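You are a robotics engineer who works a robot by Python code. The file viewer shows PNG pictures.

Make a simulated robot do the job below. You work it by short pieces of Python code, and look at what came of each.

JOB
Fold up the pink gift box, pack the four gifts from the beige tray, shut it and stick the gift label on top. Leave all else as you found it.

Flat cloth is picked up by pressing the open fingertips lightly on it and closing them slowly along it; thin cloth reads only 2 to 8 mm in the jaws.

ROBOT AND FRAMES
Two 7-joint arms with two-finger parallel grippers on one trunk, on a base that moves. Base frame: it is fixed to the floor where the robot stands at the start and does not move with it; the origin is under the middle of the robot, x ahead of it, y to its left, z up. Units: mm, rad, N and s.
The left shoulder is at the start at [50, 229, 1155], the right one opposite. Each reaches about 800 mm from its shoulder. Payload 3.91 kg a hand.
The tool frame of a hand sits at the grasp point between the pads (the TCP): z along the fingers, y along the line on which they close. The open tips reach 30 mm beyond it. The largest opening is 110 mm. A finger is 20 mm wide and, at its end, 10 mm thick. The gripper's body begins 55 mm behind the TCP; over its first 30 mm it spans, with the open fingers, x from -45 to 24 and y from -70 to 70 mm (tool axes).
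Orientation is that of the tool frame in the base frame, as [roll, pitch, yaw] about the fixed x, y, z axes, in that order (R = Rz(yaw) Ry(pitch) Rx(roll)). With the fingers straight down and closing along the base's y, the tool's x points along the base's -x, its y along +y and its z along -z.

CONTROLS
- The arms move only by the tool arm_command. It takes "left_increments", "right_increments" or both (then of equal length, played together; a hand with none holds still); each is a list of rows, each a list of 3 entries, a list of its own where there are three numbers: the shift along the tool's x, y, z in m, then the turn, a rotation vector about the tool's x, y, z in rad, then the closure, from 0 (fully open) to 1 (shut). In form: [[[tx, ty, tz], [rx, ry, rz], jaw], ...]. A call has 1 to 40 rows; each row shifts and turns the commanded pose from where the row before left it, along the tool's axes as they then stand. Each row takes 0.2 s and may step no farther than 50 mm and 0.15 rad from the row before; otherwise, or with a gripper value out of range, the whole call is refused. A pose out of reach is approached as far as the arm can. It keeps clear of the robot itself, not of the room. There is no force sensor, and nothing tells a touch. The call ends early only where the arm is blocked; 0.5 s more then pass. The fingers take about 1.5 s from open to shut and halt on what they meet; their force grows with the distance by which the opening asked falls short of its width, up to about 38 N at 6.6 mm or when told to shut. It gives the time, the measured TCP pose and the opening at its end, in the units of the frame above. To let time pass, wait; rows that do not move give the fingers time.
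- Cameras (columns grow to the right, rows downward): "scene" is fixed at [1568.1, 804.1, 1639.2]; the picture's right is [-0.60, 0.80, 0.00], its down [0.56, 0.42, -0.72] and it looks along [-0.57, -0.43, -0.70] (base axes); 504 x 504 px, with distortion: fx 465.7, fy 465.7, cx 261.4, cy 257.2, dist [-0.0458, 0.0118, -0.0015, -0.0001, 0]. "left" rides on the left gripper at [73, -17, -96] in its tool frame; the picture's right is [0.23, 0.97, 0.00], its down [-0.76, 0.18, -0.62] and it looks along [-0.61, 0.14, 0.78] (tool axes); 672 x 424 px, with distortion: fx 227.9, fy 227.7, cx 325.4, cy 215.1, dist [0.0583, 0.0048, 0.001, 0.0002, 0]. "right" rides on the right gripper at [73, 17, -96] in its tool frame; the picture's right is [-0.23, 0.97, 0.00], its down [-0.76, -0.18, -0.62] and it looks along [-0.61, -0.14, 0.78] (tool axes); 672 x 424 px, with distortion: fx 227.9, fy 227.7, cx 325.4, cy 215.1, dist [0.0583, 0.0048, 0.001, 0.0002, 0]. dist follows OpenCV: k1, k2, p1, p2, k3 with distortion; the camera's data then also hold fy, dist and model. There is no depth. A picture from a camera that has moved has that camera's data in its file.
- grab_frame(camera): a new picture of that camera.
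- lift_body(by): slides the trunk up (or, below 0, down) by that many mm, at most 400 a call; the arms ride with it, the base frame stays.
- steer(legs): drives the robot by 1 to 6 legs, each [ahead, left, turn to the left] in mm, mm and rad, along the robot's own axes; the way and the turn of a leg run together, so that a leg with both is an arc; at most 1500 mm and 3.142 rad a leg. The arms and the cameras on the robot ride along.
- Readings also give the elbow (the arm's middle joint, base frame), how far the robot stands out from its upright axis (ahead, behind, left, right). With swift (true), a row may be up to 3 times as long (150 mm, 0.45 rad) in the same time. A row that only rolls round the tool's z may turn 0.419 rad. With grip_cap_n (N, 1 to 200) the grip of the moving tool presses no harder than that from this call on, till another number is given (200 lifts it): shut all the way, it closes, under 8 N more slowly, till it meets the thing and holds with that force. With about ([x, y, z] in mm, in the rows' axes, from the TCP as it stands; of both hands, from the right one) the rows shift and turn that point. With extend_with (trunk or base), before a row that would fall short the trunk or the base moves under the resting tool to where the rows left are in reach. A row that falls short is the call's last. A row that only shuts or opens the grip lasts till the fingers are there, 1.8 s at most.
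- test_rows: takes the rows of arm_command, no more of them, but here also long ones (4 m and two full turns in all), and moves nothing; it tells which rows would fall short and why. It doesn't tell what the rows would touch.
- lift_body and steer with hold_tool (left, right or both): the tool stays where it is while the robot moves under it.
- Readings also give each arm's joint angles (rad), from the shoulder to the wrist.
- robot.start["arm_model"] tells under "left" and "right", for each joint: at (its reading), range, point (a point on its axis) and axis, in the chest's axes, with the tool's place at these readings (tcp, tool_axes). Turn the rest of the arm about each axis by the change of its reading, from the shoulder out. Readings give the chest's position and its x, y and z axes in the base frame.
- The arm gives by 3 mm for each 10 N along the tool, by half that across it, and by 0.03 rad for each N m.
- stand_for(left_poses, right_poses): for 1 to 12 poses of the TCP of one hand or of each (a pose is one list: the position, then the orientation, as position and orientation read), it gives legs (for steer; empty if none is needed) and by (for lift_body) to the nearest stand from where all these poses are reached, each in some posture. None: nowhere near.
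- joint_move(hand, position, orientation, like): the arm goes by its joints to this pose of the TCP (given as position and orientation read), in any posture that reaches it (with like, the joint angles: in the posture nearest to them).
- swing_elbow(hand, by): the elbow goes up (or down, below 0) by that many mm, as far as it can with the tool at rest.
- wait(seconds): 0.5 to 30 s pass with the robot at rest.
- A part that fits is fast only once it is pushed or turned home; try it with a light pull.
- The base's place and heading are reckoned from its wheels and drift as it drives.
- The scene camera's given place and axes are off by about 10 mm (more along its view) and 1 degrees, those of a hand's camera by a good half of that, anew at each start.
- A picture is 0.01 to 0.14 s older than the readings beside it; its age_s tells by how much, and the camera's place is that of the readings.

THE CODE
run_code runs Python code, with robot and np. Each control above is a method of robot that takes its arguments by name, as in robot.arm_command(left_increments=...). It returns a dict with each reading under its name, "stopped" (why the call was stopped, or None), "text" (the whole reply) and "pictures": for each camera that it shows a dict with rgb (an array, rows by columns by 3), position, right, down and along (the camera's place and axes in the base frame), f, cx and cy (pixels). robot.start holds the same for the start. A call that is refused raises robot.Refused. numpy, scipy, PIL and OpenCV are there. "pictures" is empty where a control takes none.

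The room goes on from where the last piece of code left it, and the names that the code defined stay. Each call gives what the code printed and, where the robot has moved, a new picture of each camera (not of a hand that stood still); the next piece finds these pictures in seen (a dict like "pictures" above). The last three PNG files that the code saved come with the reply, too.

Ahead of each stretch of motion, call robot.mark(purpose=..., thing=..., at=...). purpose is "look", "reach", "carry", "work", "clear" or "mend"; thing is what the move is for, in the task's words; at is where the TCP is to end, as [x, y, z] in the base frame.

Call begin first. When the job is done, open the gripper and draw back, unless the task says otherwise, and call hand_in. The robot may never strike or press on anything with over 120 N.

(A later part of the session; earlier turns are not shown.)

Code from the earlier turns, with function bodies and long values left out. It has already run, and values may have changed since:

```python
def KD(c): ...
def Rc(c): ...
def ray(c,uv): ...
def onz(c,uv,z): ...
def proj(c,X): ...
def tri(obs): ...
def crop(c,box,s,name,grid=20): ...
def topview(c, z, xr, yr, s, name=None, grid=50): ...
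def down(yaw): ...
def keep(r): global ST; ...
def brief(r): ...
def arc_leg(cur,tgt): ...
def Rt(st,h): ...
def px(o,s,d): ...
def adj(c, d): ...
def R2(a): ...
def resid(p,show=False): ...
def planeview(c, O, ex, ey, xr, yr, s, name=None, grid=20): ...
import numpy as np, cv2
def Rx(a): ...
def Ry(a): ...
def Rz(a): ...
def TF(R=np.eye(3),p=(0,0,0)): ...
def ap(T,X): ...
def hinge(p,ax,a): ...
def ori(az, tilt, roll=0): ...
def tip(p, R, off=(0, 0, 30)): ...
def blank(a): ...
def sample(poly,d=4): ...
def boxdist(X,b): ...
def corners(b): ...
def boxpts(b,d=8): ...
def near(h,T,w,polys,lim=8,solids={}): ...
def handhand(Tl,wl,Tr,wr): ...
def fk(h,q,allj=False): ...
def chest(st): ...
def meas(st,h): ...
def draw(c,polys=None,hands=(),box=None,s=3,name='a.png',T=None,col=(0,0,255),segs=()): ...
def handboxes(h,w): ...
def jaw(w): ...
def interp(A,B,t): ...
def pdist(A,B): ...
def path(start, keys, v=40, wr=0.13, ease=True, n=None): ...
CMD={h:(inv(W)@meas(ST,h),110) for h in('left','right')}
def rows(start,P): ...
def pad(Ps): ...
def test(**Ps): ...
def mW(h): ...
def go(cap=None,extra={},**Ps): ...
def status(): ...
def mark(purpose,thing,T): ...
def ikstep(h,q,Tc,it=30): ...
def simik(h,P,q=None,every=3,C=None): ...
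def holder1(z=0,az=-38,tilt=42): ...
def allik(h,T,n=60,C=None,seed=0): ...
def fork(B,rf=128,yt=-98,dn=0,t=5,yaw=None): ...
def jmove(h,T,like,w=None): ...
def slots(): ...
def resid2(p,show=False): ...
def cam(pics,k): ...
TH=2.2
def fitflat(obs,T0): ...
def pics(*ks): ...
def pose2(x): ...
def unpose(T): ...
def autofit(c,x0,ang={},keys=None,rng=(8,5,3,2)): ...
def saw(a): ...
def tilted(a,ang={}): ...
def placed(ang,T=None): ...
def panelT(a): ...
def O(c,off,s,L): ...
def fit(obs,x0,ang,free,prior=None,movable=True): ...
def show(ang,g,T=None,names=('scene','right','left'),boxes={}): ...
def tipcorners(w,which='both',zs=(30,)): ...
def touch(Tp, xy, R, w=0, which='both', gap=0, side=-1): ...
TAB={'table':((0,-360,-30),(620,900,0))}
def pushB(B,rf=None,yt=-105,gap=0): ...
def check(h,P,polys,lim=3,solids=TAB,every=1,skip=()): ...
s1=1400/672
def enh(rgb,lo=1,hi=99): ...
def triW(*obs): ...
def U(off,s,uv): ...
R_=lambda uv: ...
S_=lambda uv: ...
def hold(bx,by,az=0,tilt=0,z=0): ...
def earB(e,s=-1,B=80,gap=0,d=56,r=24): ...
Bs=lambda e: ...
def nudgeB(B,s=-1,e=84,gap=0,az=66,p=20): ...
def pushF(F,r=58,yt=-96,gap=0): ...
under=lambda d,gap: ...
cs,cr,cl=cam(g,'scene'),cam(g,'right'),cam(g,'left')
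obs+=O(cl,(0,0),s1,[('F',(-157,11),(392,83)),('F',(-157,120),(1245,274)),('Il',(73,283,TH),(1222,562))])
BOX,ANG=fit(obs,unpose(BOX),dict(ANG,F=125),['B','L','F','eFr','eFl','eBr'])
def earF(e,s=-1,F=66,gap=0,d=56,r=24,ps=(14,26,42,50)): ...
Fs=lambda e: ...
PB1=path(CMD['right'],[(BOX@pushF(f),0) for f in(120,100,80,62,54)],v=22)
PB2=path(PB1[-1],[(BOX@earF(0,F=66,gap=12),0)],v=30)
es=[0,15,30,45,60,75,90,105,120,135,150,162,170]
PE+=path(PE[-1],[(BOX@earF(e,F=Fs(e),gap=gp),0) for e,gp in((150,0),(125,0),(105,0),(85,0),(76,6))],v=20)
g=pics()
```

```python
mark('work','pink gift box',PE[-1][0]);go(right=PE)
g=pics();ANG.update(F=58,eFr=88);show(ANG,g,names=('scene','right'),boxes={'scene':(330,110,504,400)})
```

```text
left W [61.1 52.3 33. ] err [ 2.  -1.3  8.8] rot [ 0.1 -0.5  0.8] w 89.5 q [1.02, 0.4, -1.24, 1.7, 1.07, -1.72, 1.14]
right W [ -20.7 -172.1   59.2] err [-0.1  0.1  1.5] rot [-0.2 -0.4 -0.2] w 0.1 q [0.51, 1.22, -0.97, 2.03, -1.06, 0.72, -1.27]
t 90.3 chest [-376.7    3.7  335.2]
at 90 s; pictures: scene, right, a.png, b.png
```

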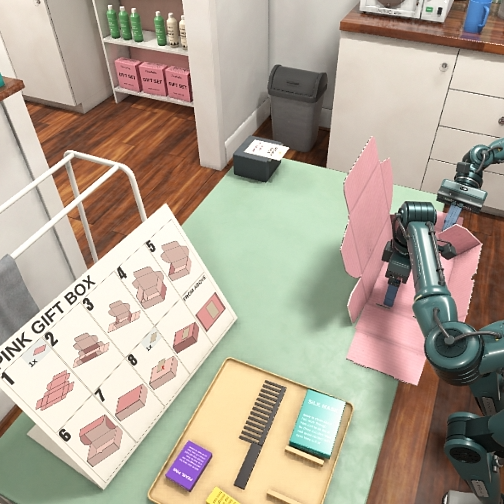

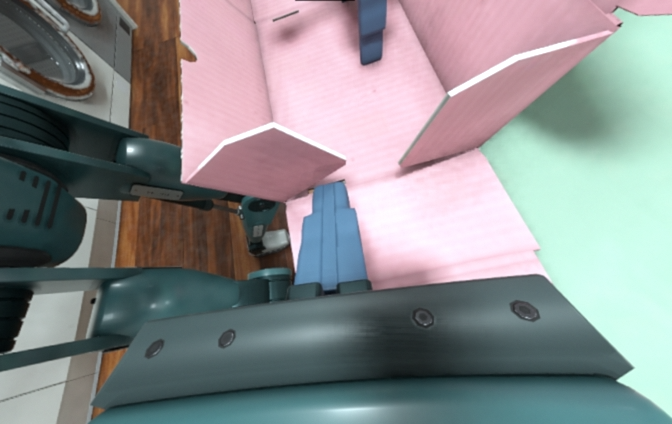

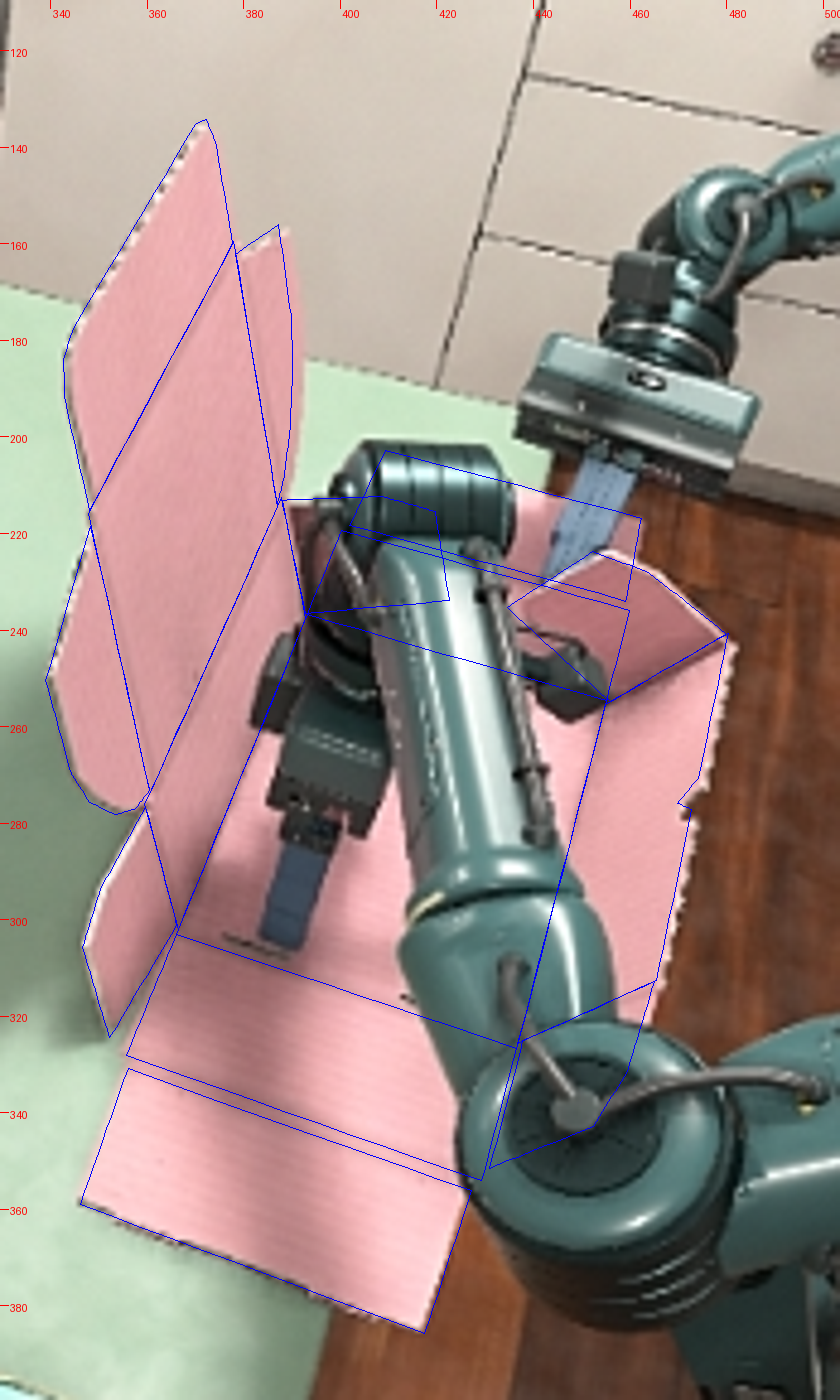

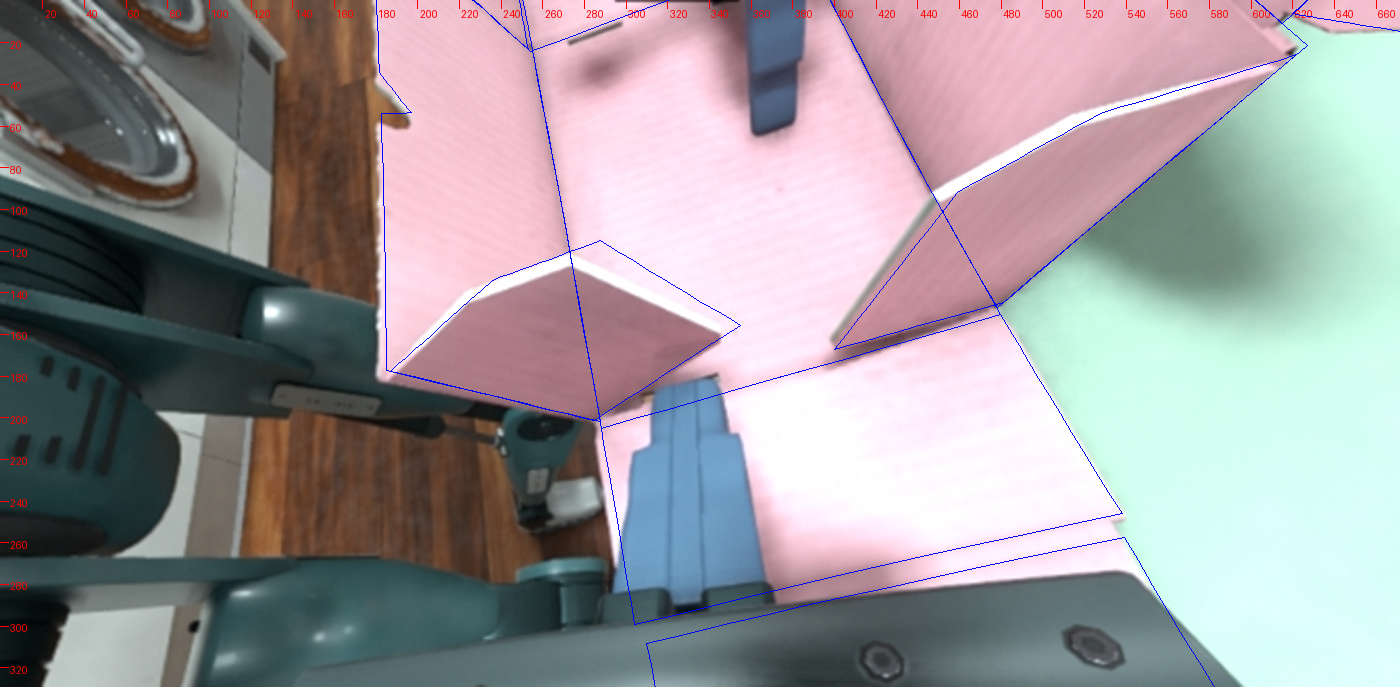

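```python
cs,cr=cam(g,'scene'),cam(g,'right')
obs=O(cs,(330,110),1400/290,[('Il',(73,283),(78,1202)),('Il',(-73,283),(424,1330)),('Ir',(-73,-283),(645,522)),('Dr',(281,-184),(288,229)),('L',(305,-112),(242,256)),('eBl',(138.6,194.5),(83,942)),('Dl',(281,184),(49,678)),('F',(-157,-120),(738,645)),('eFr',(-138.6,-194.5),(606,551))])
obs+=O(cr,(0,0),s1,[('Sr',(79.8,-203,TH),(1123,518)),('F',(-157,-120),(382,378)),('eFr',(-151.4,-169.6),(468,295)),('eFr',(-138.6,-194.5),(570,261)),('eFr',(-82,-194.5),(720,332)),('eBr',(82,-194.5),(835,342)),('eBr',(138.6,-194.5),(935,198)),('eBr',(151.4,-169.6),(1072,120)),('B',(157.5,-120),(1288,55)),('base',(-25.6,-116.8,TH),(718,376))])
BOX,ANG=fit(obs,unpose(BOX),dict(ANG,F=55),['B','L','F','eFr','eBr'])
def earpress(t,A,s=-1,dz=0,pitch=6,pt=(70.5,54),e1=96):
    n='r' if s<0 else 'l'
    a=dict(A);a['F']=A['F']+(90.5-A['F'])*t;a['B']=A['B']+(90.5-A['B'])*t
    for k in('eF'+n,'eB'+n): a[k]=A[k]+(e1-A[k])*t
    PT=panelT(a);pf=ap(PT['eF'+n],(-79-pt[0],s*(120+pt[1]),TH/2));pb=ap(PT['eB'+n],(79+pt[0],s*(120+pt[1]),TH/2))
    d=pb-pf;roll=np.degrees(np.arctan2(d[2],d[0]));w=np.hypot(d[0],d[2])-26
    R=Ry(-roll)@ori(-s*90,90-pitch,180)
    return tip((pf+pb)/2+[0,0,dz],R,(-10,0,-8)),min(w,110),a
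for t in(0,.3,.6,1):
    T,w,a=earpress(t,ANG);print(t,T[:3,3],round(w),near('right',BOX@T,w,placed(a),8,TAB),handhand(CMD['left'][0],90,BOX@T,w),near('left',mW('left'),90,{k:v for k,v in placed(a).items() if k!='base'},8))
```

```text
pose [27.   0.4 -2.1] {'B': 71.4, 'L': 0.6, 'F': 54.5, 'eFr': 84.1, 'eBr': 81.0} 
res [ 0.1  0.4 -0.3  1.   0.1 -0.1 -0.4 -0.7  0.1 -0.3  0.4  1.4  0.1  0.6 -0.  -0.5  0.8 -0.3  0.4  0.9 -3.3 -1.7 -1.1  0.1  0.1 -1.1  4.1  0.7 -4.9  3.4 -0.8
 -0.1  0.7 -0.1  0.5 -3.2  0.1  0.3]
0 [ -12.3 -118.    96.4] 101 {'f-r:eFr': -1.8, 'f+r:eBr': 0.2} 72.7 {}
0.3 [  -8.1 -114.2   93.9] 76 {'f-r:eFr': -0.2, 'f+r:eBr': 0.0} 69.2 {}
0.6 [  -4.1 -110.4   89.2] 52 {'f-r:eFr': 0.0, 'f+r:eBr': 0.0} 65.8 {}
1 [   0.  -105.4   80.2] 23 {'f-r:eFr': -0.0, 'f+r:eBr': -0.0} 61.2 {'conn:L': -0.7, 'wrist:L': -0.3, 'wrist:T': -0.6}
at 90 s; pictures: none, as the robot has not moved
```

```python
T0,w0,_=earpress(0,ANG,dz=14)
k=[(BOX@TF(p=(-12,-52,-6))@T0,80),(BOX@TF(p=(0,-36,2))@T0,w0),(BOX@T0,w0,25)]
P1=path(CMD['right'],k,v=35);check('right',P1,placed(ANG),4)
P2=[(BOX@earpress(0,ANG,dz=7)[0],w0),(BOX@earpress(0,ANG,dz=2)[0],w0)]
for t in np.linspace(.1,1,10):
    T,w,a=earpress(t,ANG,dz=1-2*t);P2.append((BOX@T,w))
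T,w,a=earpress(1,ANG,dz=-3.5);P2.append((BOX@T,w))
test(right=P1+P2)
mark('work','pink gift box',P2[-1][0]);go(right=P1+P2)
g=pics();A2=a;show(A2,g,boxes={'scene':(330,110,504,400)})
```

```text
every row is in reach
left W [61.  52.4 33. ] err [ 1.9 -1.3  8.8] rot [ 0.  -0.7  0.7] w 89.5 q [1.02, 0.4, -1.24, 1.7, 1.07, -1.71, 1.14]
right W [  23.7 -104.6   83.4] err [0.5 0.3 6.7] rot [ 0.2 -0.5 -0.1] w 22.1 q [0.47, 0.86, -0.86, 1.73, -0.69, 0.9, -1.66]
t 94.9 chest [-376.2    3.9  336.1]
at 95 s; pictures: scene, right, a.png, b.png, c.png
```

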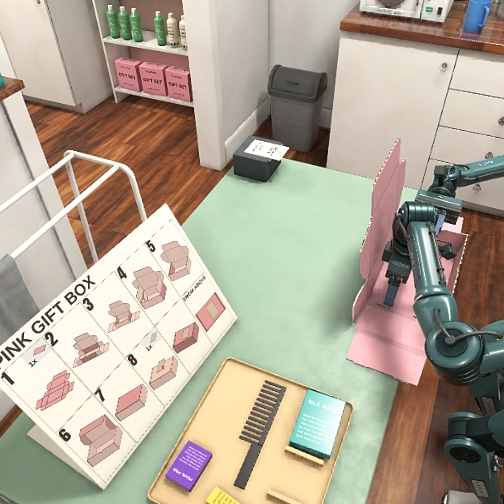

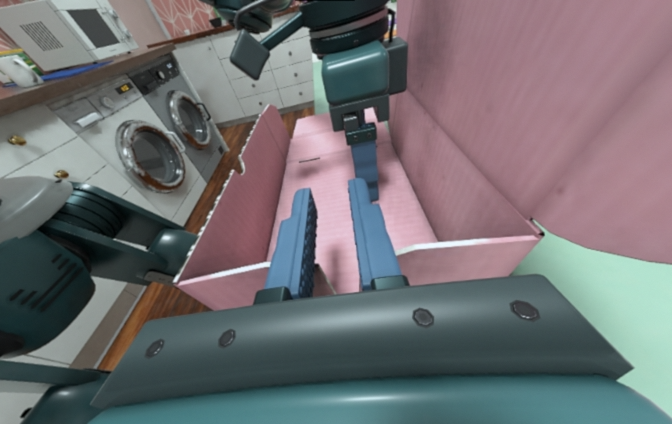

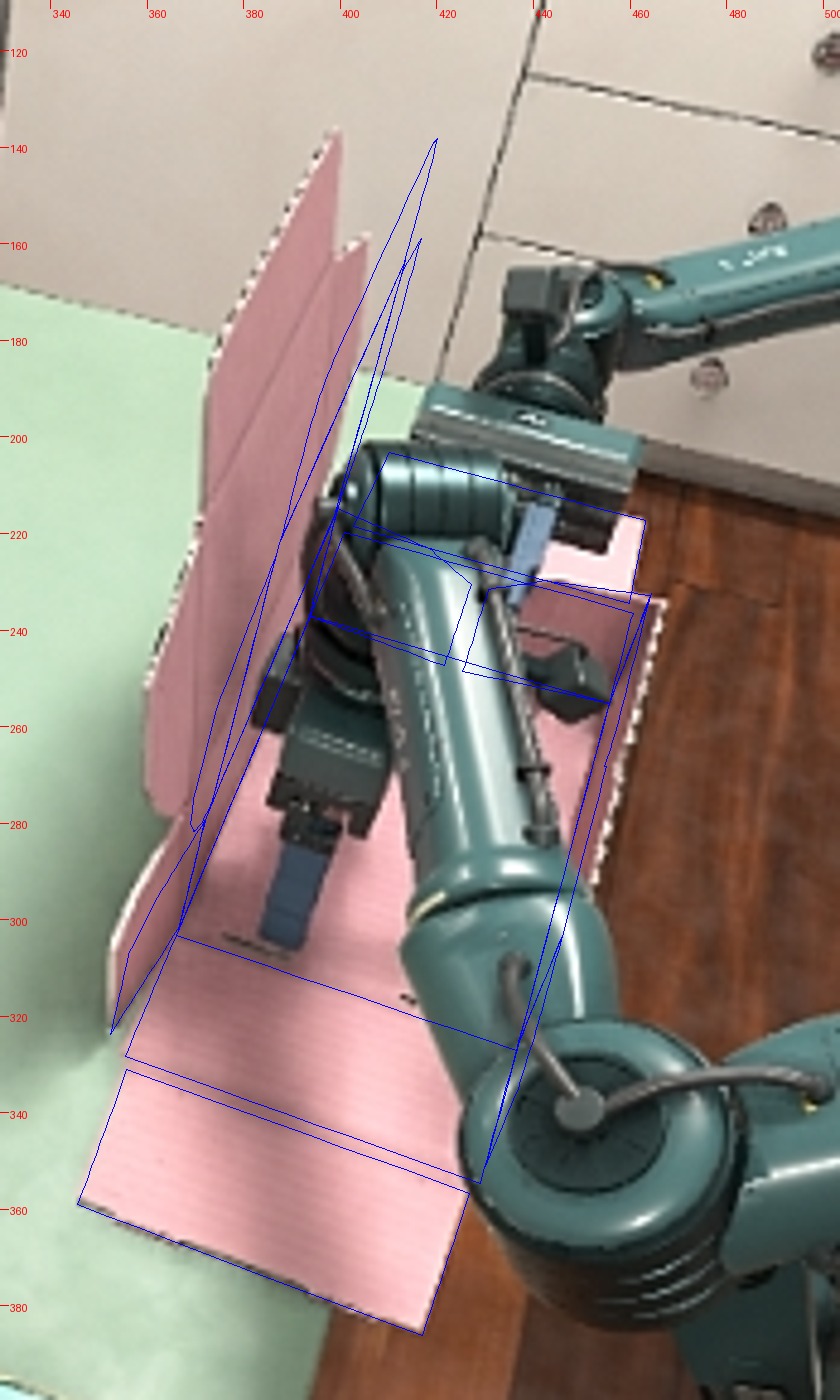

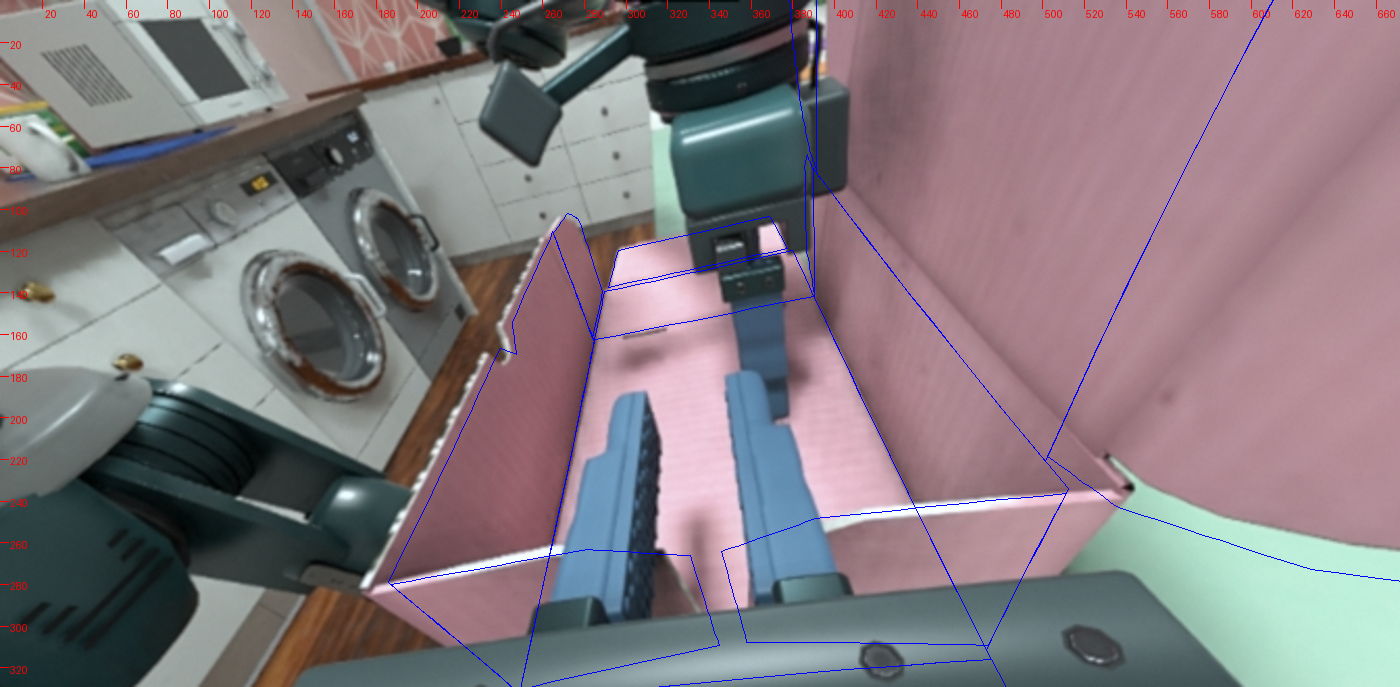

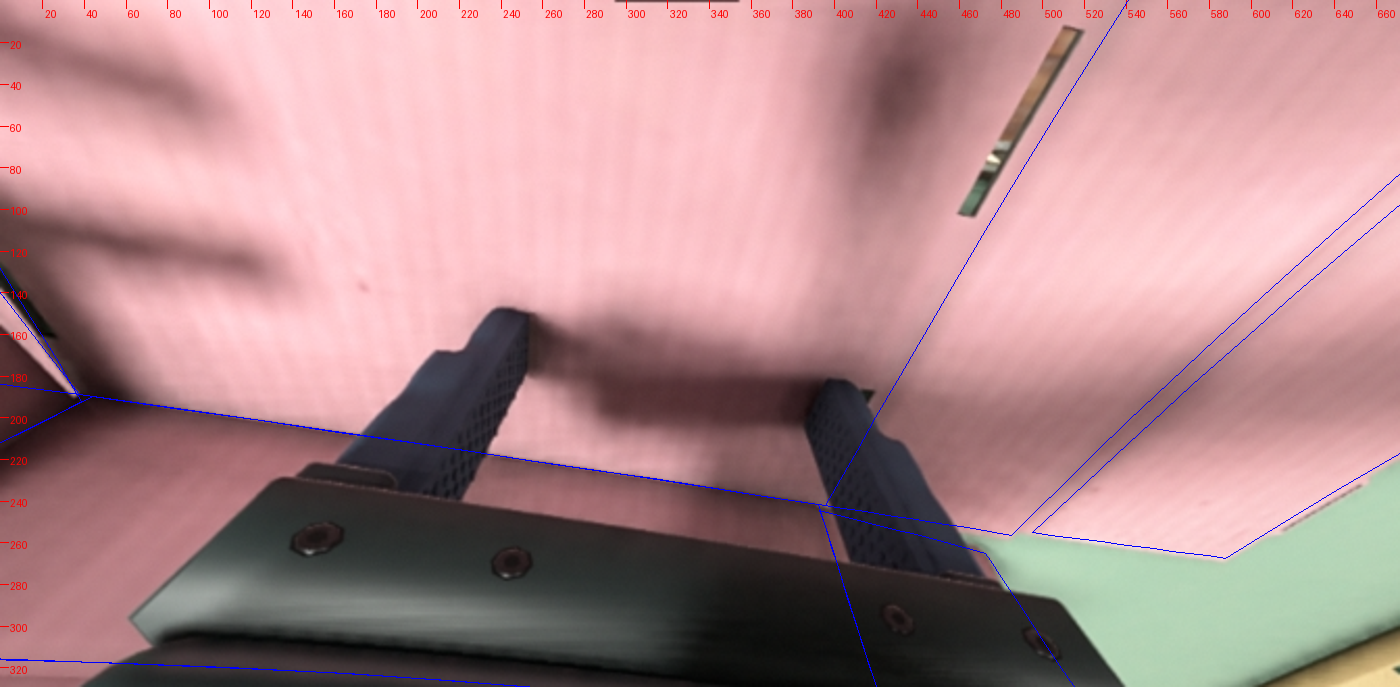

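```python
cs,cr=cam(g,'scene'),cam(g,'right')
obs=O(cs,(330,110),1400/290,[('Il',(73,283),(78,1202)),('Il',(-73,283),(424,1332)),('Ir',(-73,-283),(645,522)),('Dr',(281,-184),(367,233)),('L',(305,-112),(336,256)),('Dl',(281,184),(143,685)),('F',(-157,-120),(666,600))])
obs+=O(cr,(0,0),s1,[('F',(-157,-120),(367,588)),('F',(-157,-11),(486,357)),('F',(-157,11),(502,325)),('B',(157.5,-120),(1130,487)),('eBr',(151.4,-169.6),(868,515)),('base',(-25.6,116.8,TH),(666,329)),('base',(-57.8,116.8,TH),(624,338))])
BOX,ANG=fit(obs,unpose(BOX),dict(A2,F=86,B=82),['B','L','F','eBr'])
print(near('right',mW('right'),22,placed(ANG),8,TAB))
ANG.update(eBl=-7,eFl=0)
A3=dict(ANG,F=87,B=87)
print('back left')
def earB(e,s=-1,B=80,gap=0,d=58,r=26):
    n='r' if s<0 else 'l'
    az=np.interp(e,[0,60,110,175],[97,88,72,58]);p=24
    return touch(panelT({'B':B,'eB'+n:e})['eB'+n],(79+r,s*(120+d)),ori(-s*az,90-p,180),gap=gap)
for e in(-7,20,45,70,90,110,130,150,172):
    T=BOX@earB(e,1,87);print(e,T[:3,3],near('left',T,0,placed(dict(A3,eBl=e)),7,TAB),handhand(T,0,CMD['right'][0],10))
print('front left')
for e in(0,20,45,70,90,110,130,150,172):
    T=BOX@earF(e,1,87,d=58,r=28,ps=(22,30,46,56));print(e,T[:3,3],near('left',T,0,placed(dict(A3,eBl=90,eFl=e)),7,TAB),handhand(T,0,CMD['right'][0],10))
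```

```text
pose [27.4 -0.2 -2.2] {'B': 82.9, 'L': 0.1, 'F': 86.2, 'eBr': 90.7} 
res [-0.2 -0.  -0.6  0.2  0.2 -0.2 -0.4 -1.1 -0.1  0.5  0.3  1.5 -0.6 -0.6 -0.4 -0.1  0.7 -2.6 -0.7 -0.   0.8 -0.3 -0.9  0.2 -0.1  0.2 -0.9 -0. ]
{'f-r:eFr': 1.0, 'f+r:eBr': 0.5}
back left
-7 [137.2 199.1  38.3] {'f+t:eBl': 0.7, 'f+r:eBl': 2.2} 261.5
20 [109.1 202.9  39.7] {'f+t:eBl': 1.6} 257.1
45 [ 82.3 194.3  41. ] {'f+t:eBl': 1.8} 243.4
70 [ 60.6 174.4  42. ] {'f+t:eBl': 1.8, 'f-t:eBl': 5.4} 220.9
90 [ 50.1 153.   42.3] {'f+t:eBl': 1.3, 'f-t:eBl': 3.4} 198.6
110 [ 47.9 130.3  42.2] {'body:eFl': 5.1, 'f+t:eBl': 1.5, 'f-t:eBl': 1.3} 175.9
130 [ 52.3 112.9  41.9] {'body:eFl': -1.0, 'f+t:eBl': 4.2, 'f-t:eBl': 1.7} 159.2
150 [61.9 97.6 41.2] {'body:eFl': 1.4, 'f+t:eBl': 6.6, 'f-t:eBl': 1.3} 146.2
172 [77.9 85.4 40.3] {'f-t:eBl': 1.7} 139.9
front left
0 [-70.6 206.2  39.7] {'f-t:eFl': 1.5} 261.4
20 [-46.8 206.5  42. ] {'f-t:eFl': 2.4} 256.3
45 [-18.8 195.8  44.9] {'f+t:eFl': 6.4, 'f-t:eFl': 1.7} 242.0
70 [  1.6 173.8  48.2] {'f+t:eFl': 3.7, 'f-t:eFl': 1.7} 219.8
90 [  9.4 151.6  51.2] {'f+t:eFl': 1.6, 'f-t:eFl': 1.8} 199.1
110 [ 10.7 131.7  53.7] {'f+t:eFl': 1.4, 'f-t:eFl': 4.2} 180.5
130 [  5.3 112.7  54.6] {'f+t:eFl': 1.8} 162.2
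150 [-6.5 95.7 55. ] {'f+t:eFl': 2.0} 146.6
172 [-26.3  82.7  55. ] {'f+t:eFl': 1.8, 'f+r:eFl': 1.7} 138.2
at 95 s; pictures: none, as the robot has not moved
```

```python
TAB['tray']=((55,375,0),(340,690,36))
def about(T,p,R): return TF(R,np.array(p)-R@np.array(p))@T
Tr=CMD['right'][0];pc=ap(Tr,(-10,0,-8))
Tr2=TF(p=(-2.4,0,-1.2))@about(Tr,pc,Ry(3.5))
PRa=[(interp(Tr,Tr2,.5),19),(Tr2,14.5),(Tr2,14.5)]
def earB(e,s=-1,B=80,gap=0,d=58,r=26):
    n='r' if s<0 else 'l'
    az=np.interp(e,[0,60,110,175],[97,90,84,76]);p=21
    return touch(panelT({'B':B,'eB'+n:e})['eB'+n],(79+r,s*(120+d)),ori(-s*az,90-p,180),gap=gap)
for e in(-7,70,90,110,130,150,172):
    T=BOX@earB(e,1,87);print(e,T[:3,3],near('left',T,0,placed(dict(A3,eBl=e)),8,TAB))
Tl=CMD['left'][0]
k=[(TF(p=(-4,4,26))@Tl,85,14),(BOX@hold(15,190,0,0,40),45),(BOX@tip((25,245,50),Rz(50)@ori(0,0)@Rz(0)@Rx(0)),10),(BOX@tip((70,228,48),ori(-90,48,180)),0),(BOX@tip((112,214,34),ori(-97,68,180)),0),(BOX@earB(-7,1,87,gap=9),0,22)]
PL=path(CMD['left'],k,v=40,wr=.145);check('left',PL,placed(A3),6,skip=('t:base',));print(len(PL))
es=[0,15,30,45,60,75,90,105,120,135,150,162,172]
PE=path(PL[-1],[(BOX@earB(e,1,87),0) for e in es],v=13);PE+=[PE[-1]]*2
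PE+=path(PE[-1],[(BOX@earB(e,1,87,gap=gp),0) for e,gp in((150,0),(125,0),(105,0),(88,0),(78,6))],v=20)
test(left=(PL+PE)[::2]);simik('left',PL,every=5);
```

```text
-7 [137.3 199.7  36.8] {'f+t:eBl': 0.8, 'f+r:eBl': 3.2}
70 [ 62.1 174.1  40.5] {'f+t:eBl': 1.9, 'f-t:eBl': 4.9}
90 [ 53.8 152.1  40.9] {'f+t:eBl': 1.1, 'f-t:eBl': 1.9}
110 [ 53.1 133.3  40.8] {'f+t:eBl': 3.6, 'f-t:eBl': 1.8}
130 [ 57.8 116.1  40.4] {'f+t:eBl': 6.3, 'f-t:eBl': 1.4}
150 [ 68.2 100.9  39.8] {'f-t:eBl': 2.1}
172 [85.4 89.  38.8] {'f-t:eBl': 1.5, 'f-r:eBl': 5.9, 'cam:Dl': 1.1}
0 [58.1 54.7 30.8] {'f+t:table': 0.8, 'f-t:table': 0.8}
24 [146.2 198.3  36.4] {'f+r:eBl': 5.6}
25
every row is in reach
0 [1.03, 0.41, -1.27, 1.7, 1.1, -1.69, 1.14] 0.0 0.0 el [ 304.  335. -144.]
5 [1.11, 0.84, -1.24, 1.94, 1.28, -1.65, 1.04] 0.0 0.0 el [251. 447. -93.]
10 [1.07, 0.93, -1.17, 1.91, 1.29, -1.66, 1.61] 0.0 0.0 el [228. 467. -89.]
15 [0.95, 0.99, -1.01, 1.68, 1.64, -1.47, 1.76] 0.0 0.0 el [205. 480. -98.]
20 [0.79, 0.89, -0.86, 1.26, 2.1, -1.39, 1.6] 0.0 0.0 el [ 207.  460. -137.]
24 [0.82, 0.65, -0.84, 0.93, 2.2, -1.51, 1.39] 0.0 0.0 el [ 245.  405. -166.]
at 95 s; pictures: scene
```

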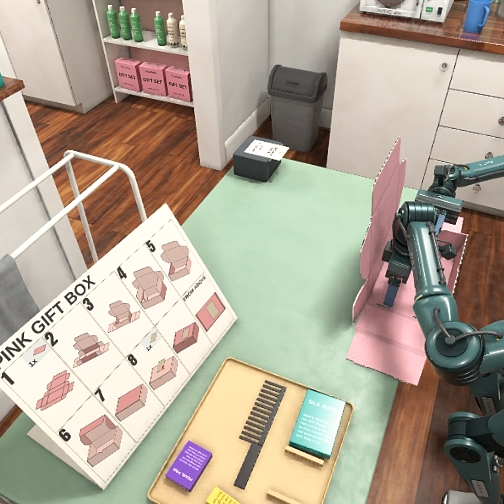

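```python
def earB(e,s=-1,B=80,gap=0,d=58,r=26):
    n='r' if s<0 else 'l'
    az=np.interp(e,[0,60,110,150,175],[97,90,84,78,70]);p=21
    return touch(panelT({'B':B,'eB'+n:e})['eB'+n],(79+r,s*(120+d)),ori(-s*az,90-p,180),gap=gap)
for e in(150,162,172): print(e,near('left',BOX@earB(e,1,87),0,placed(dict(A3,eBl=e)),8,TAB))
mark('work','pink gift box',Tr2);go(right=PRa)
mark('reach','pink gift box',PL[-1][0]);go(left=PL)
g=pics();show(A3,g,boxes={'scene':(330,110,504,400)})
```

```text
150 {'f-t:eBl': 2.2}
162 {'f-t:eBl': 1.4}
172 {'f-t:eBl': 1.3, 'f-r:eBl': 8.0}
left W [61.  52.4 33. ] err [ 1.9 -1.3  8.8] rot [ 0.  -0.6  0.7] w 89.5 q [1.02, 0.4, -1.24, 1.7, 1.07, -1.71, 1.14]
right W [  22.3 -104.7   80.3] err [0.9 0.2 4.8] rot [-0.  -0.4 -0.2] w 14.2 q [0.48, 0.86, -0.88, 1.73, -0.69, 0.9, -1.6]
t 95.8 chest [-376.1    4.   336. ]
left W [145.3 197.7  36.1] err [-0.9 -0.5 -0.3] rot [0.  0.1 0. ] w 0.0 q [0.75, 0.6, -0.65, 0.94, 2.04, -1.58, 1.44]
right W [  22.7 -104.9   79.9] err [ 1.3 -0.   4.4] rot [-0.1 -0.3  0.1] w 14.1 q [0.48, 0.87, -0.88, 1.73, -0.69, 0.9, -1.6]
t 101.3 chest [-376.2    4.5  334.3]
at 101 s; pictures: scene, right, left, a.png, b.png, c.png
```

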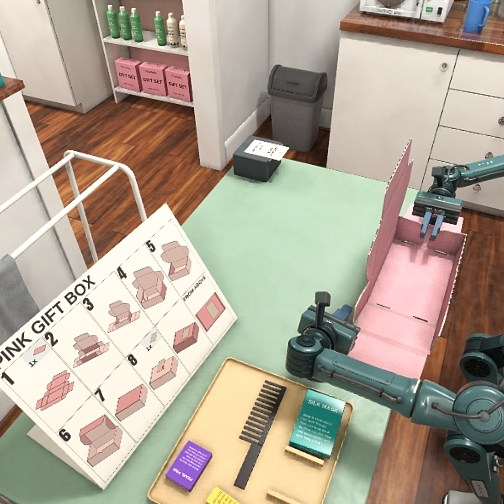

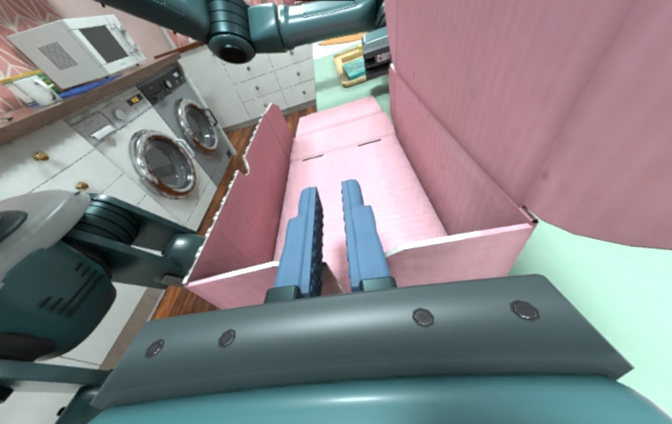

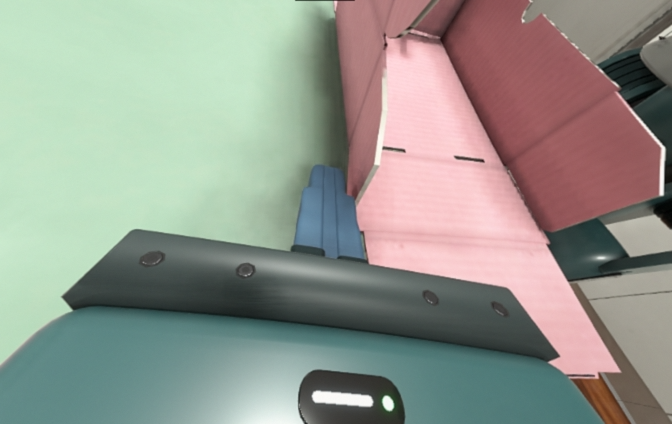

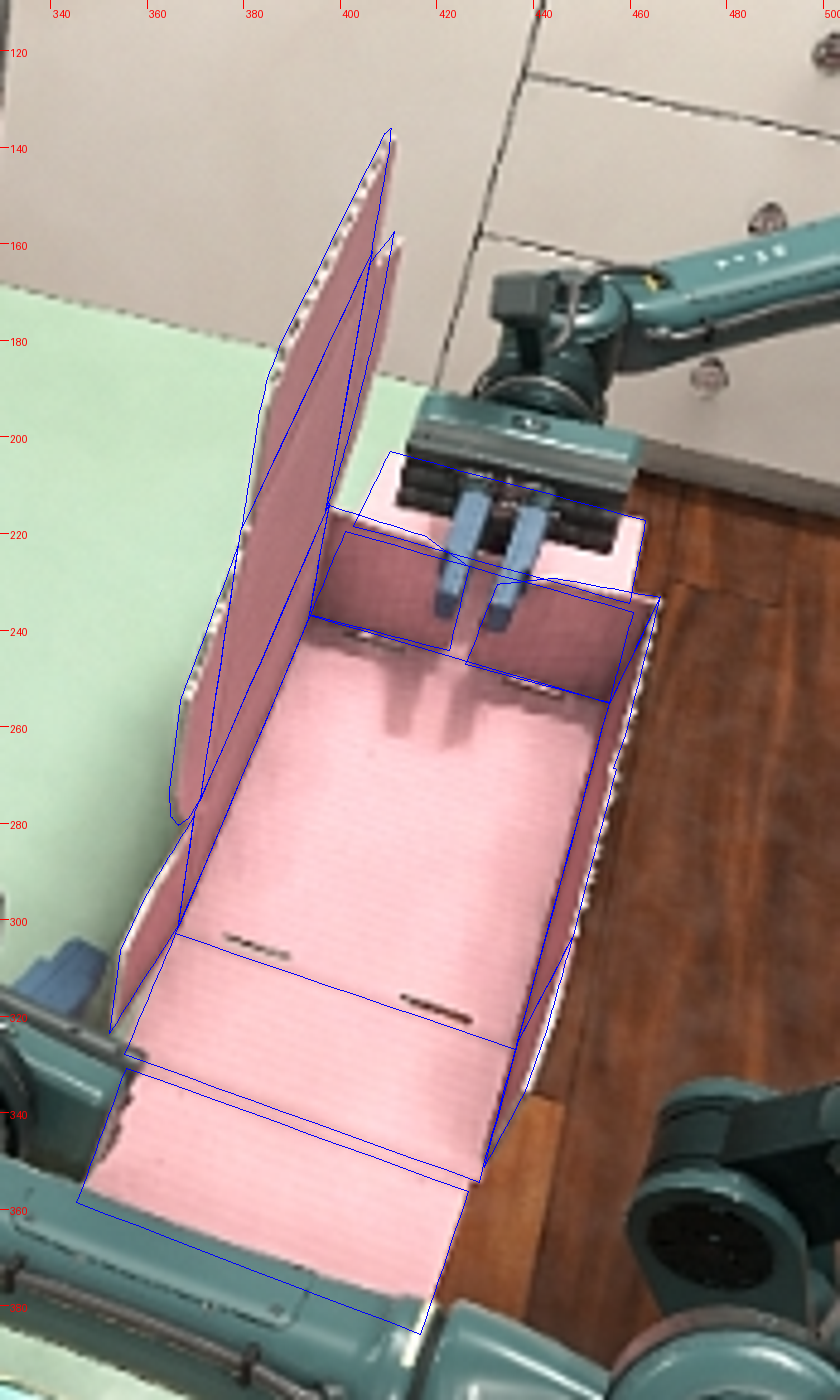

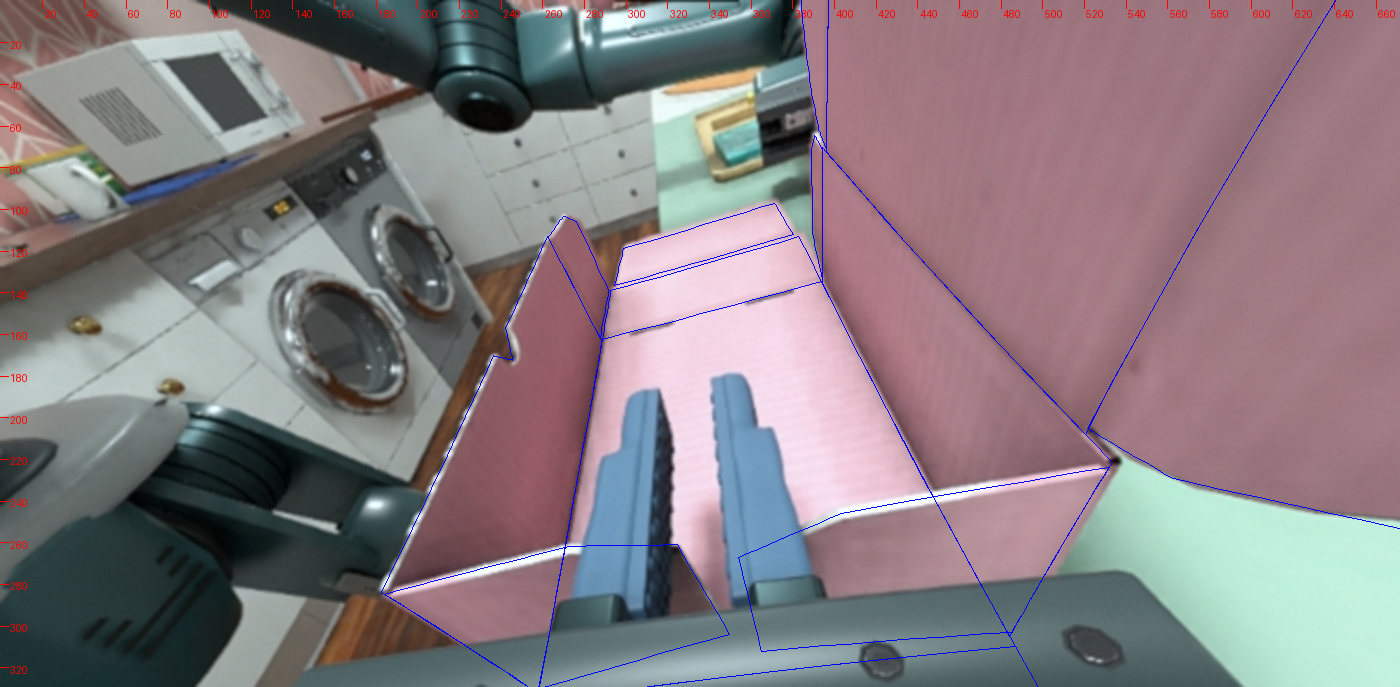

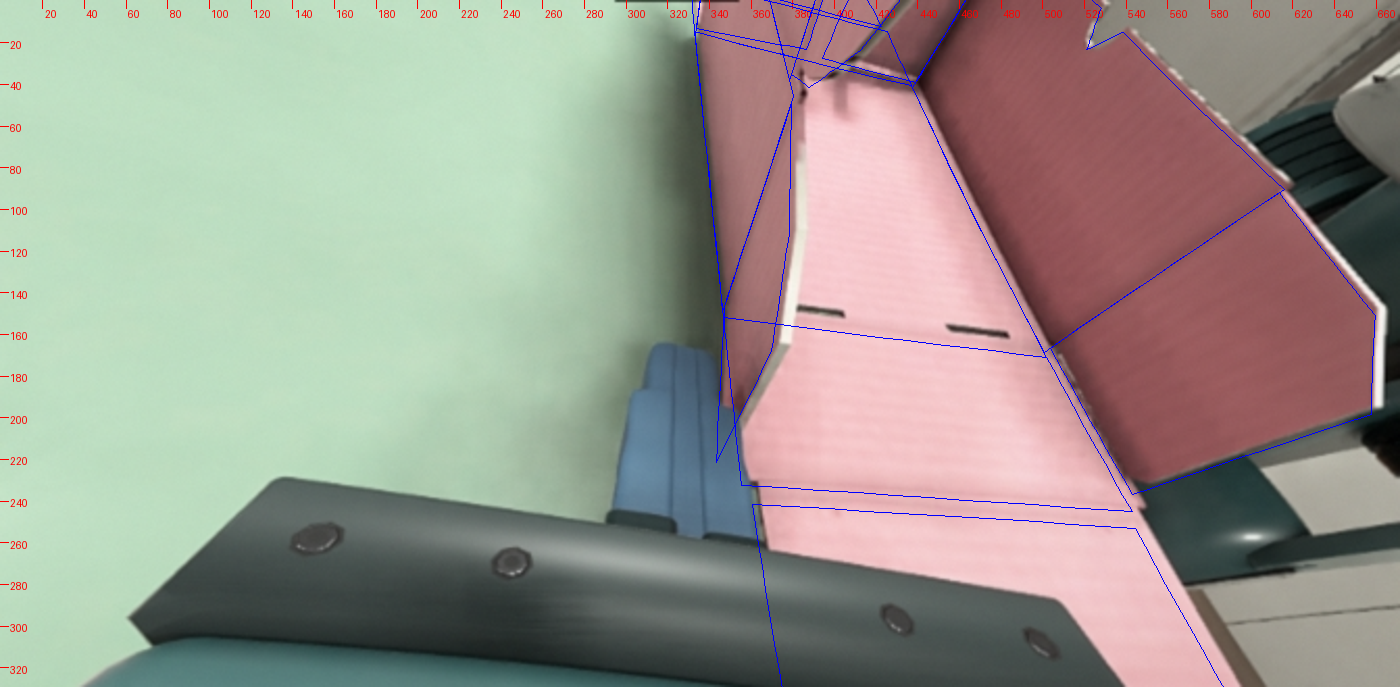

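```python
PE=path(CMD['left'],[(BOX@earB(e,1,87),0) for e in[0,15,30,45,60,75,90,105,120,135,146,155]],v=13)
mark('work','pink gift box',PE[-1][0]);go(left=PE)
g=pics();show(dict(A3,eBl=155),g,boxes={'scene':(330,110,504,400)})
```

```text
left W [71.4 96.9 41.3] err [ 0.7 -0.5  1.7] rot [ 0.2 -0.1 -0.1] w 0.0 q [0.35, 0.75, -0.64, 1.74, 1.86, -0.83, 1.94]
right W [  22.7 -104.9   79.8] err [1.4 0.1 4.3] rot [-0.1 -0.3  0.1] w 14.2 q [0.48, 0.87, -0.88, 1.73, -0.69, 0.9, -1.6]
t 105.4 chest [-375.6    3.7  336.6]
at 105 s; pictures: scene, left, a.png, b.png, c.png
```

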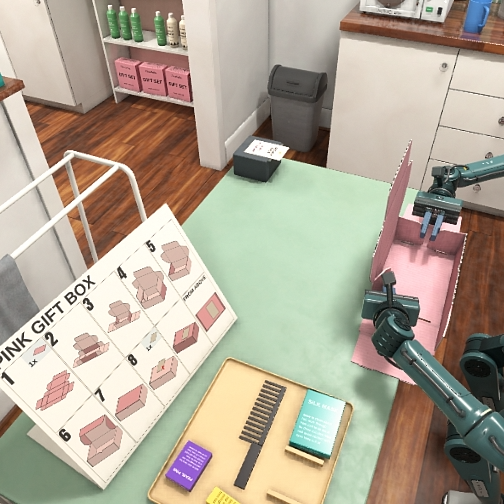

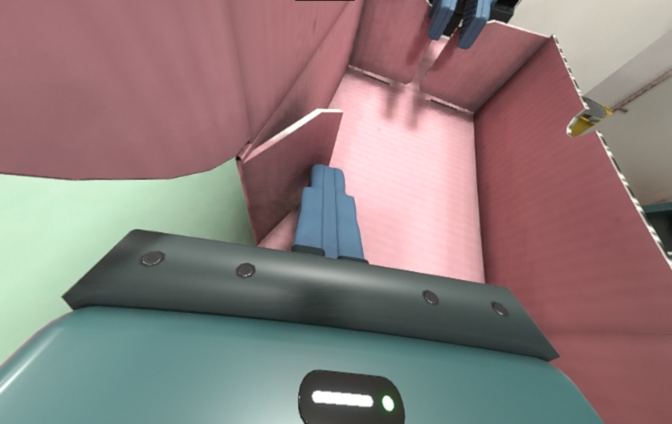

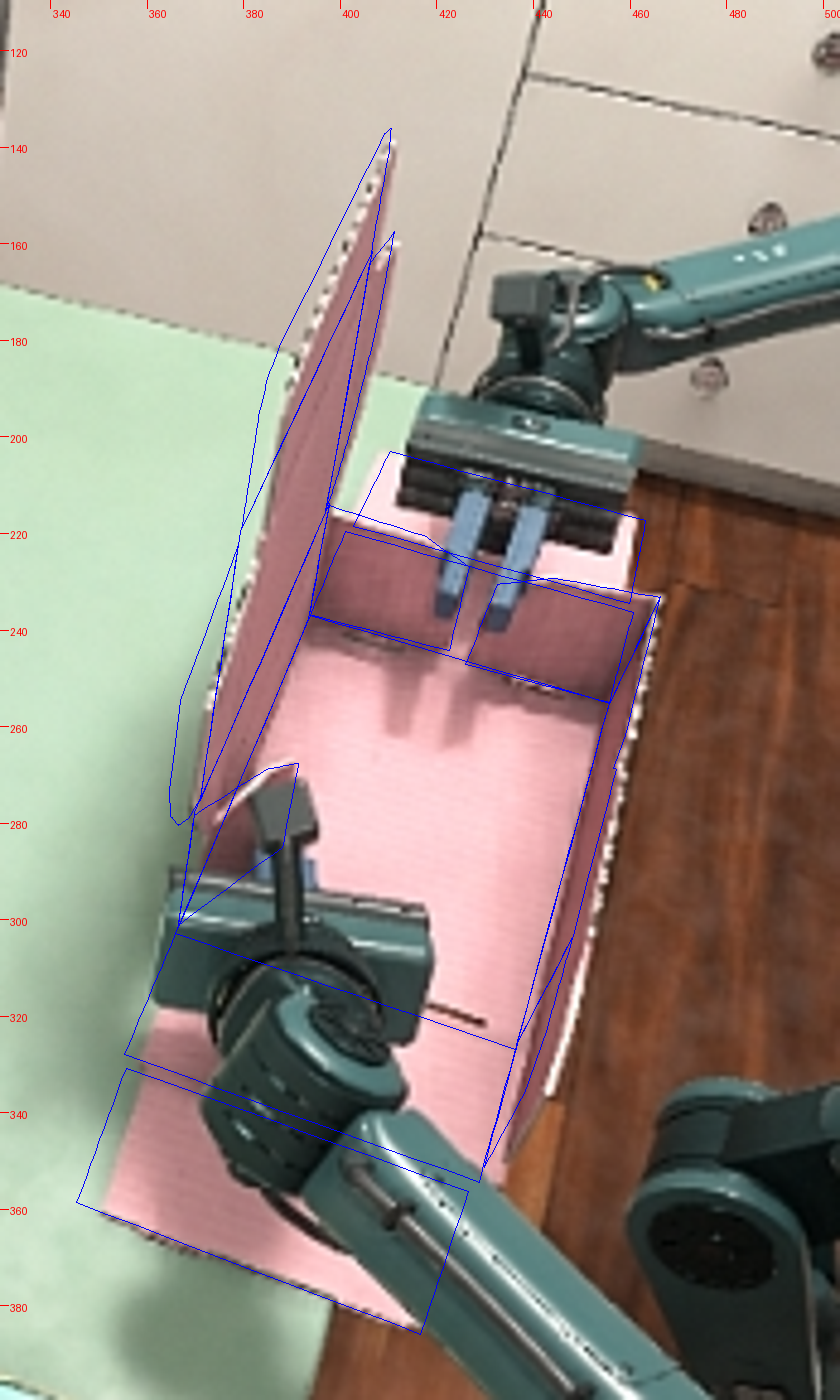

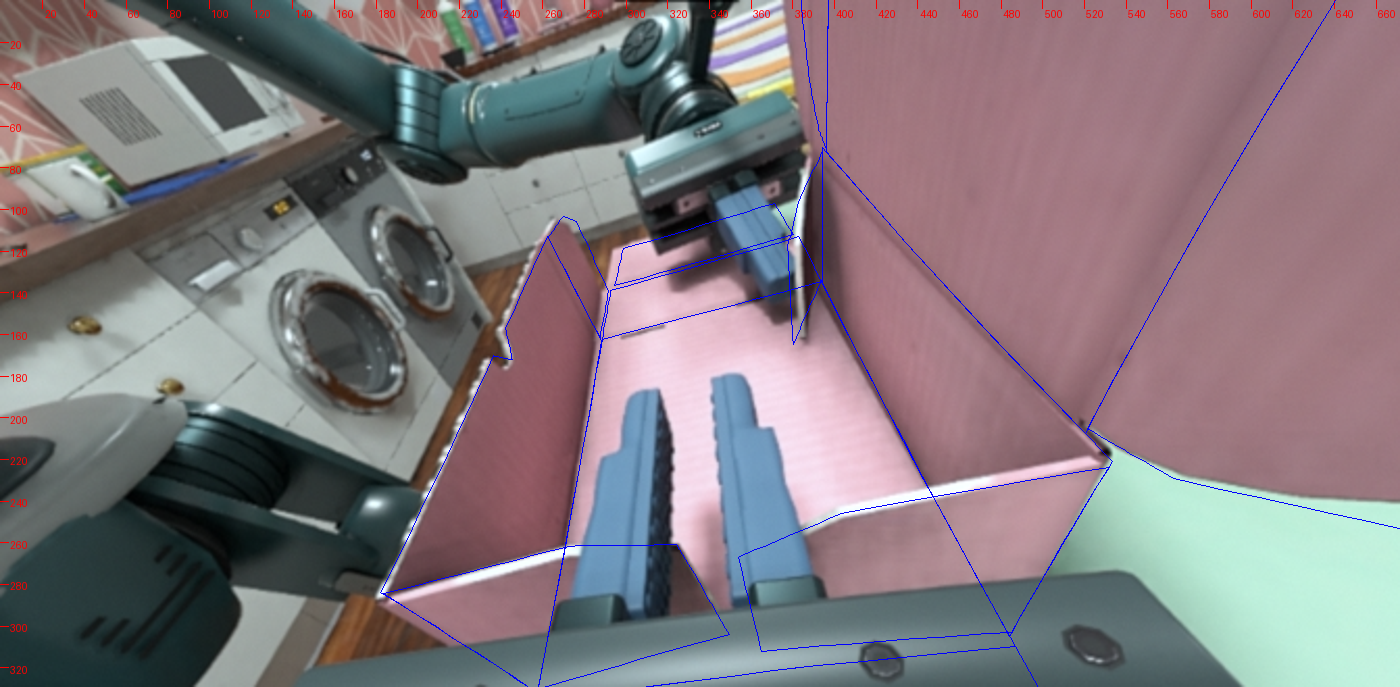

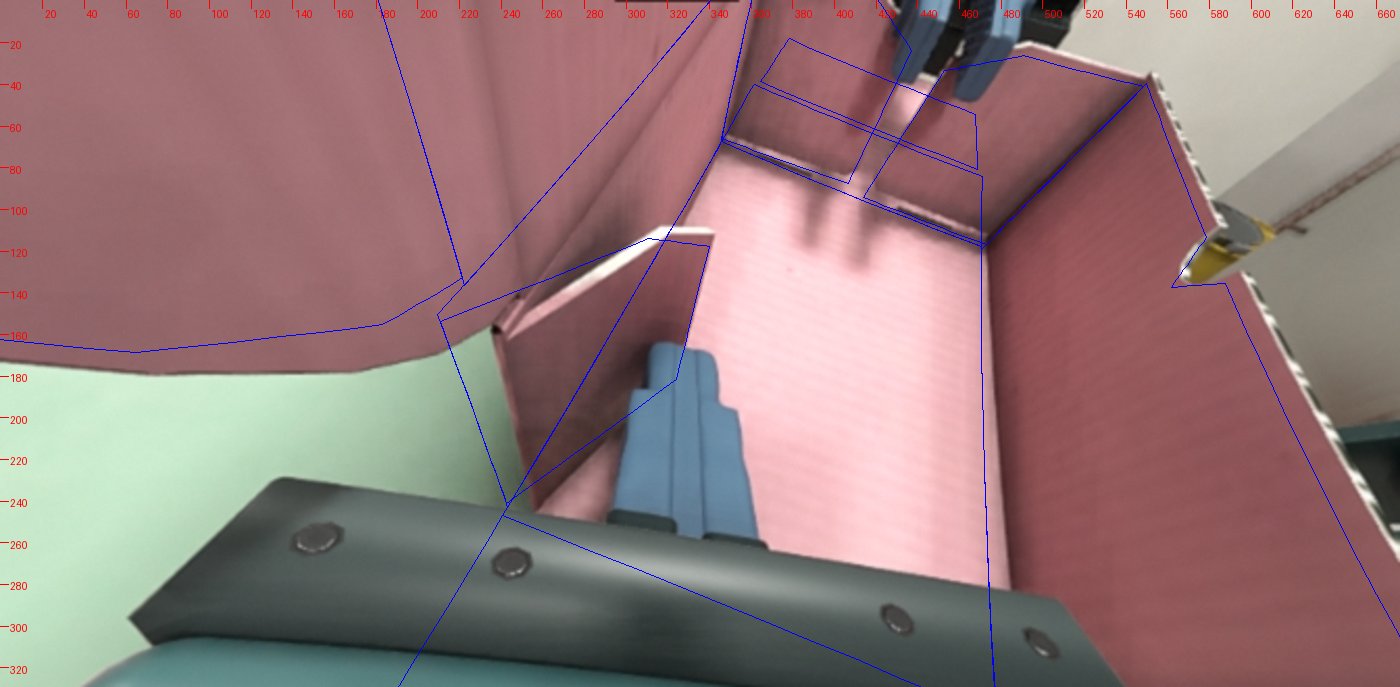

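```python
cs,cr,cl=cam(g,'scene'),cam(g,'right'),cam(g,'left')
obs=O(cs,(330,110),1400/290,[('Il',(73,283),(101,1213)),('Ir',(-73,-283),(638,520)),('Dr',(281,-184),(399,240)),('F',(-157,-120),(664,599)),('base',(-57.8,116.8),(486,1024))])
obs+=O(cr,(0,0),s1,[('F',(-157,-120),(379,598)),('B',(157.5,-120),(1108,456)),('base',(-25.6,116.8,TH),(664,326)),('base',(-57.8,116.8,TH),(622,337))])
obs+=O(cl,(0,0),s1,[('B',(157.5,120),(498,332)),('eBl',(151.4,169.6),(662,232)),('eBl',(138.6,194.5),(713,232)),('F',(-157,-120),(1152,75)),('F',(-157,11),(1245,275)),('base',(-79,-121,TH),(986,243)),('base',(79,-121,TH),(724,141))])
BOX,ANG=fit(obs,unpose(BOX),dict(A3,eBl=160),['B','L','F','eBl'])
PE=path(CMD['left'],[(BOX@earB(175,1,ANG['B']),0)],v=5);PE+=[PE[-1]]*2
PE+=path(PE[-1],[(BOX@earB(e,1,87,gap=gp),0) for e,gp in((150,0),(125,0),(105,0),(88,0),(78,6))],v=20)
check('left',PE[:5],placed(dict(ANG,eBl=175)),4,skip=('t:eBl',))
mark('work','pink gift box',PE[-1][0]);go(left=PE)
g=pics();ANG.update(eBl=90);show(ANG,g,boxes={'scene':(330,110,504,400)})
```

```text
pose [23.  -2.6 -0.6] {'B': 87.1, 'L': 1.5, 'F': 87.5, 'eBl': 160.4} 
res [ 0.9 -0.4  0.5 -1.1  0.2 -1.5 -0.3 -1.8  0.7 -0.3 -3.7  5.8 -0.9  3.7 -1.2  1.7 -1.8  2.1 -6.7 -0.  -0.3  2.7 -1.4  3.9 -3.   1.7 -4.5  1.1 -0.7 -0.2 -0.6
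  0.4]
left W [ 51.3 170.3  41.1] err [1.2 0.3 0.5] rot [-0.2  0.   0.1] w 0.0 q [0.31, 0.87, -0.55, 1.65, 2.1, -1.12, 1.67]
right W [  22.6 -103.1   80.4] err [1.2 1.8 4.9] rot [-0.1 -0.3  0. ] w 14.2 q [0.48, 0.87, -0.88, 1.73, -0.69, 0.9, -1.6]
t 108.5 chest [-376.3    3.6  335.2]
at 108 s; pictures: scene, left, a.png, b.png, c.png
```

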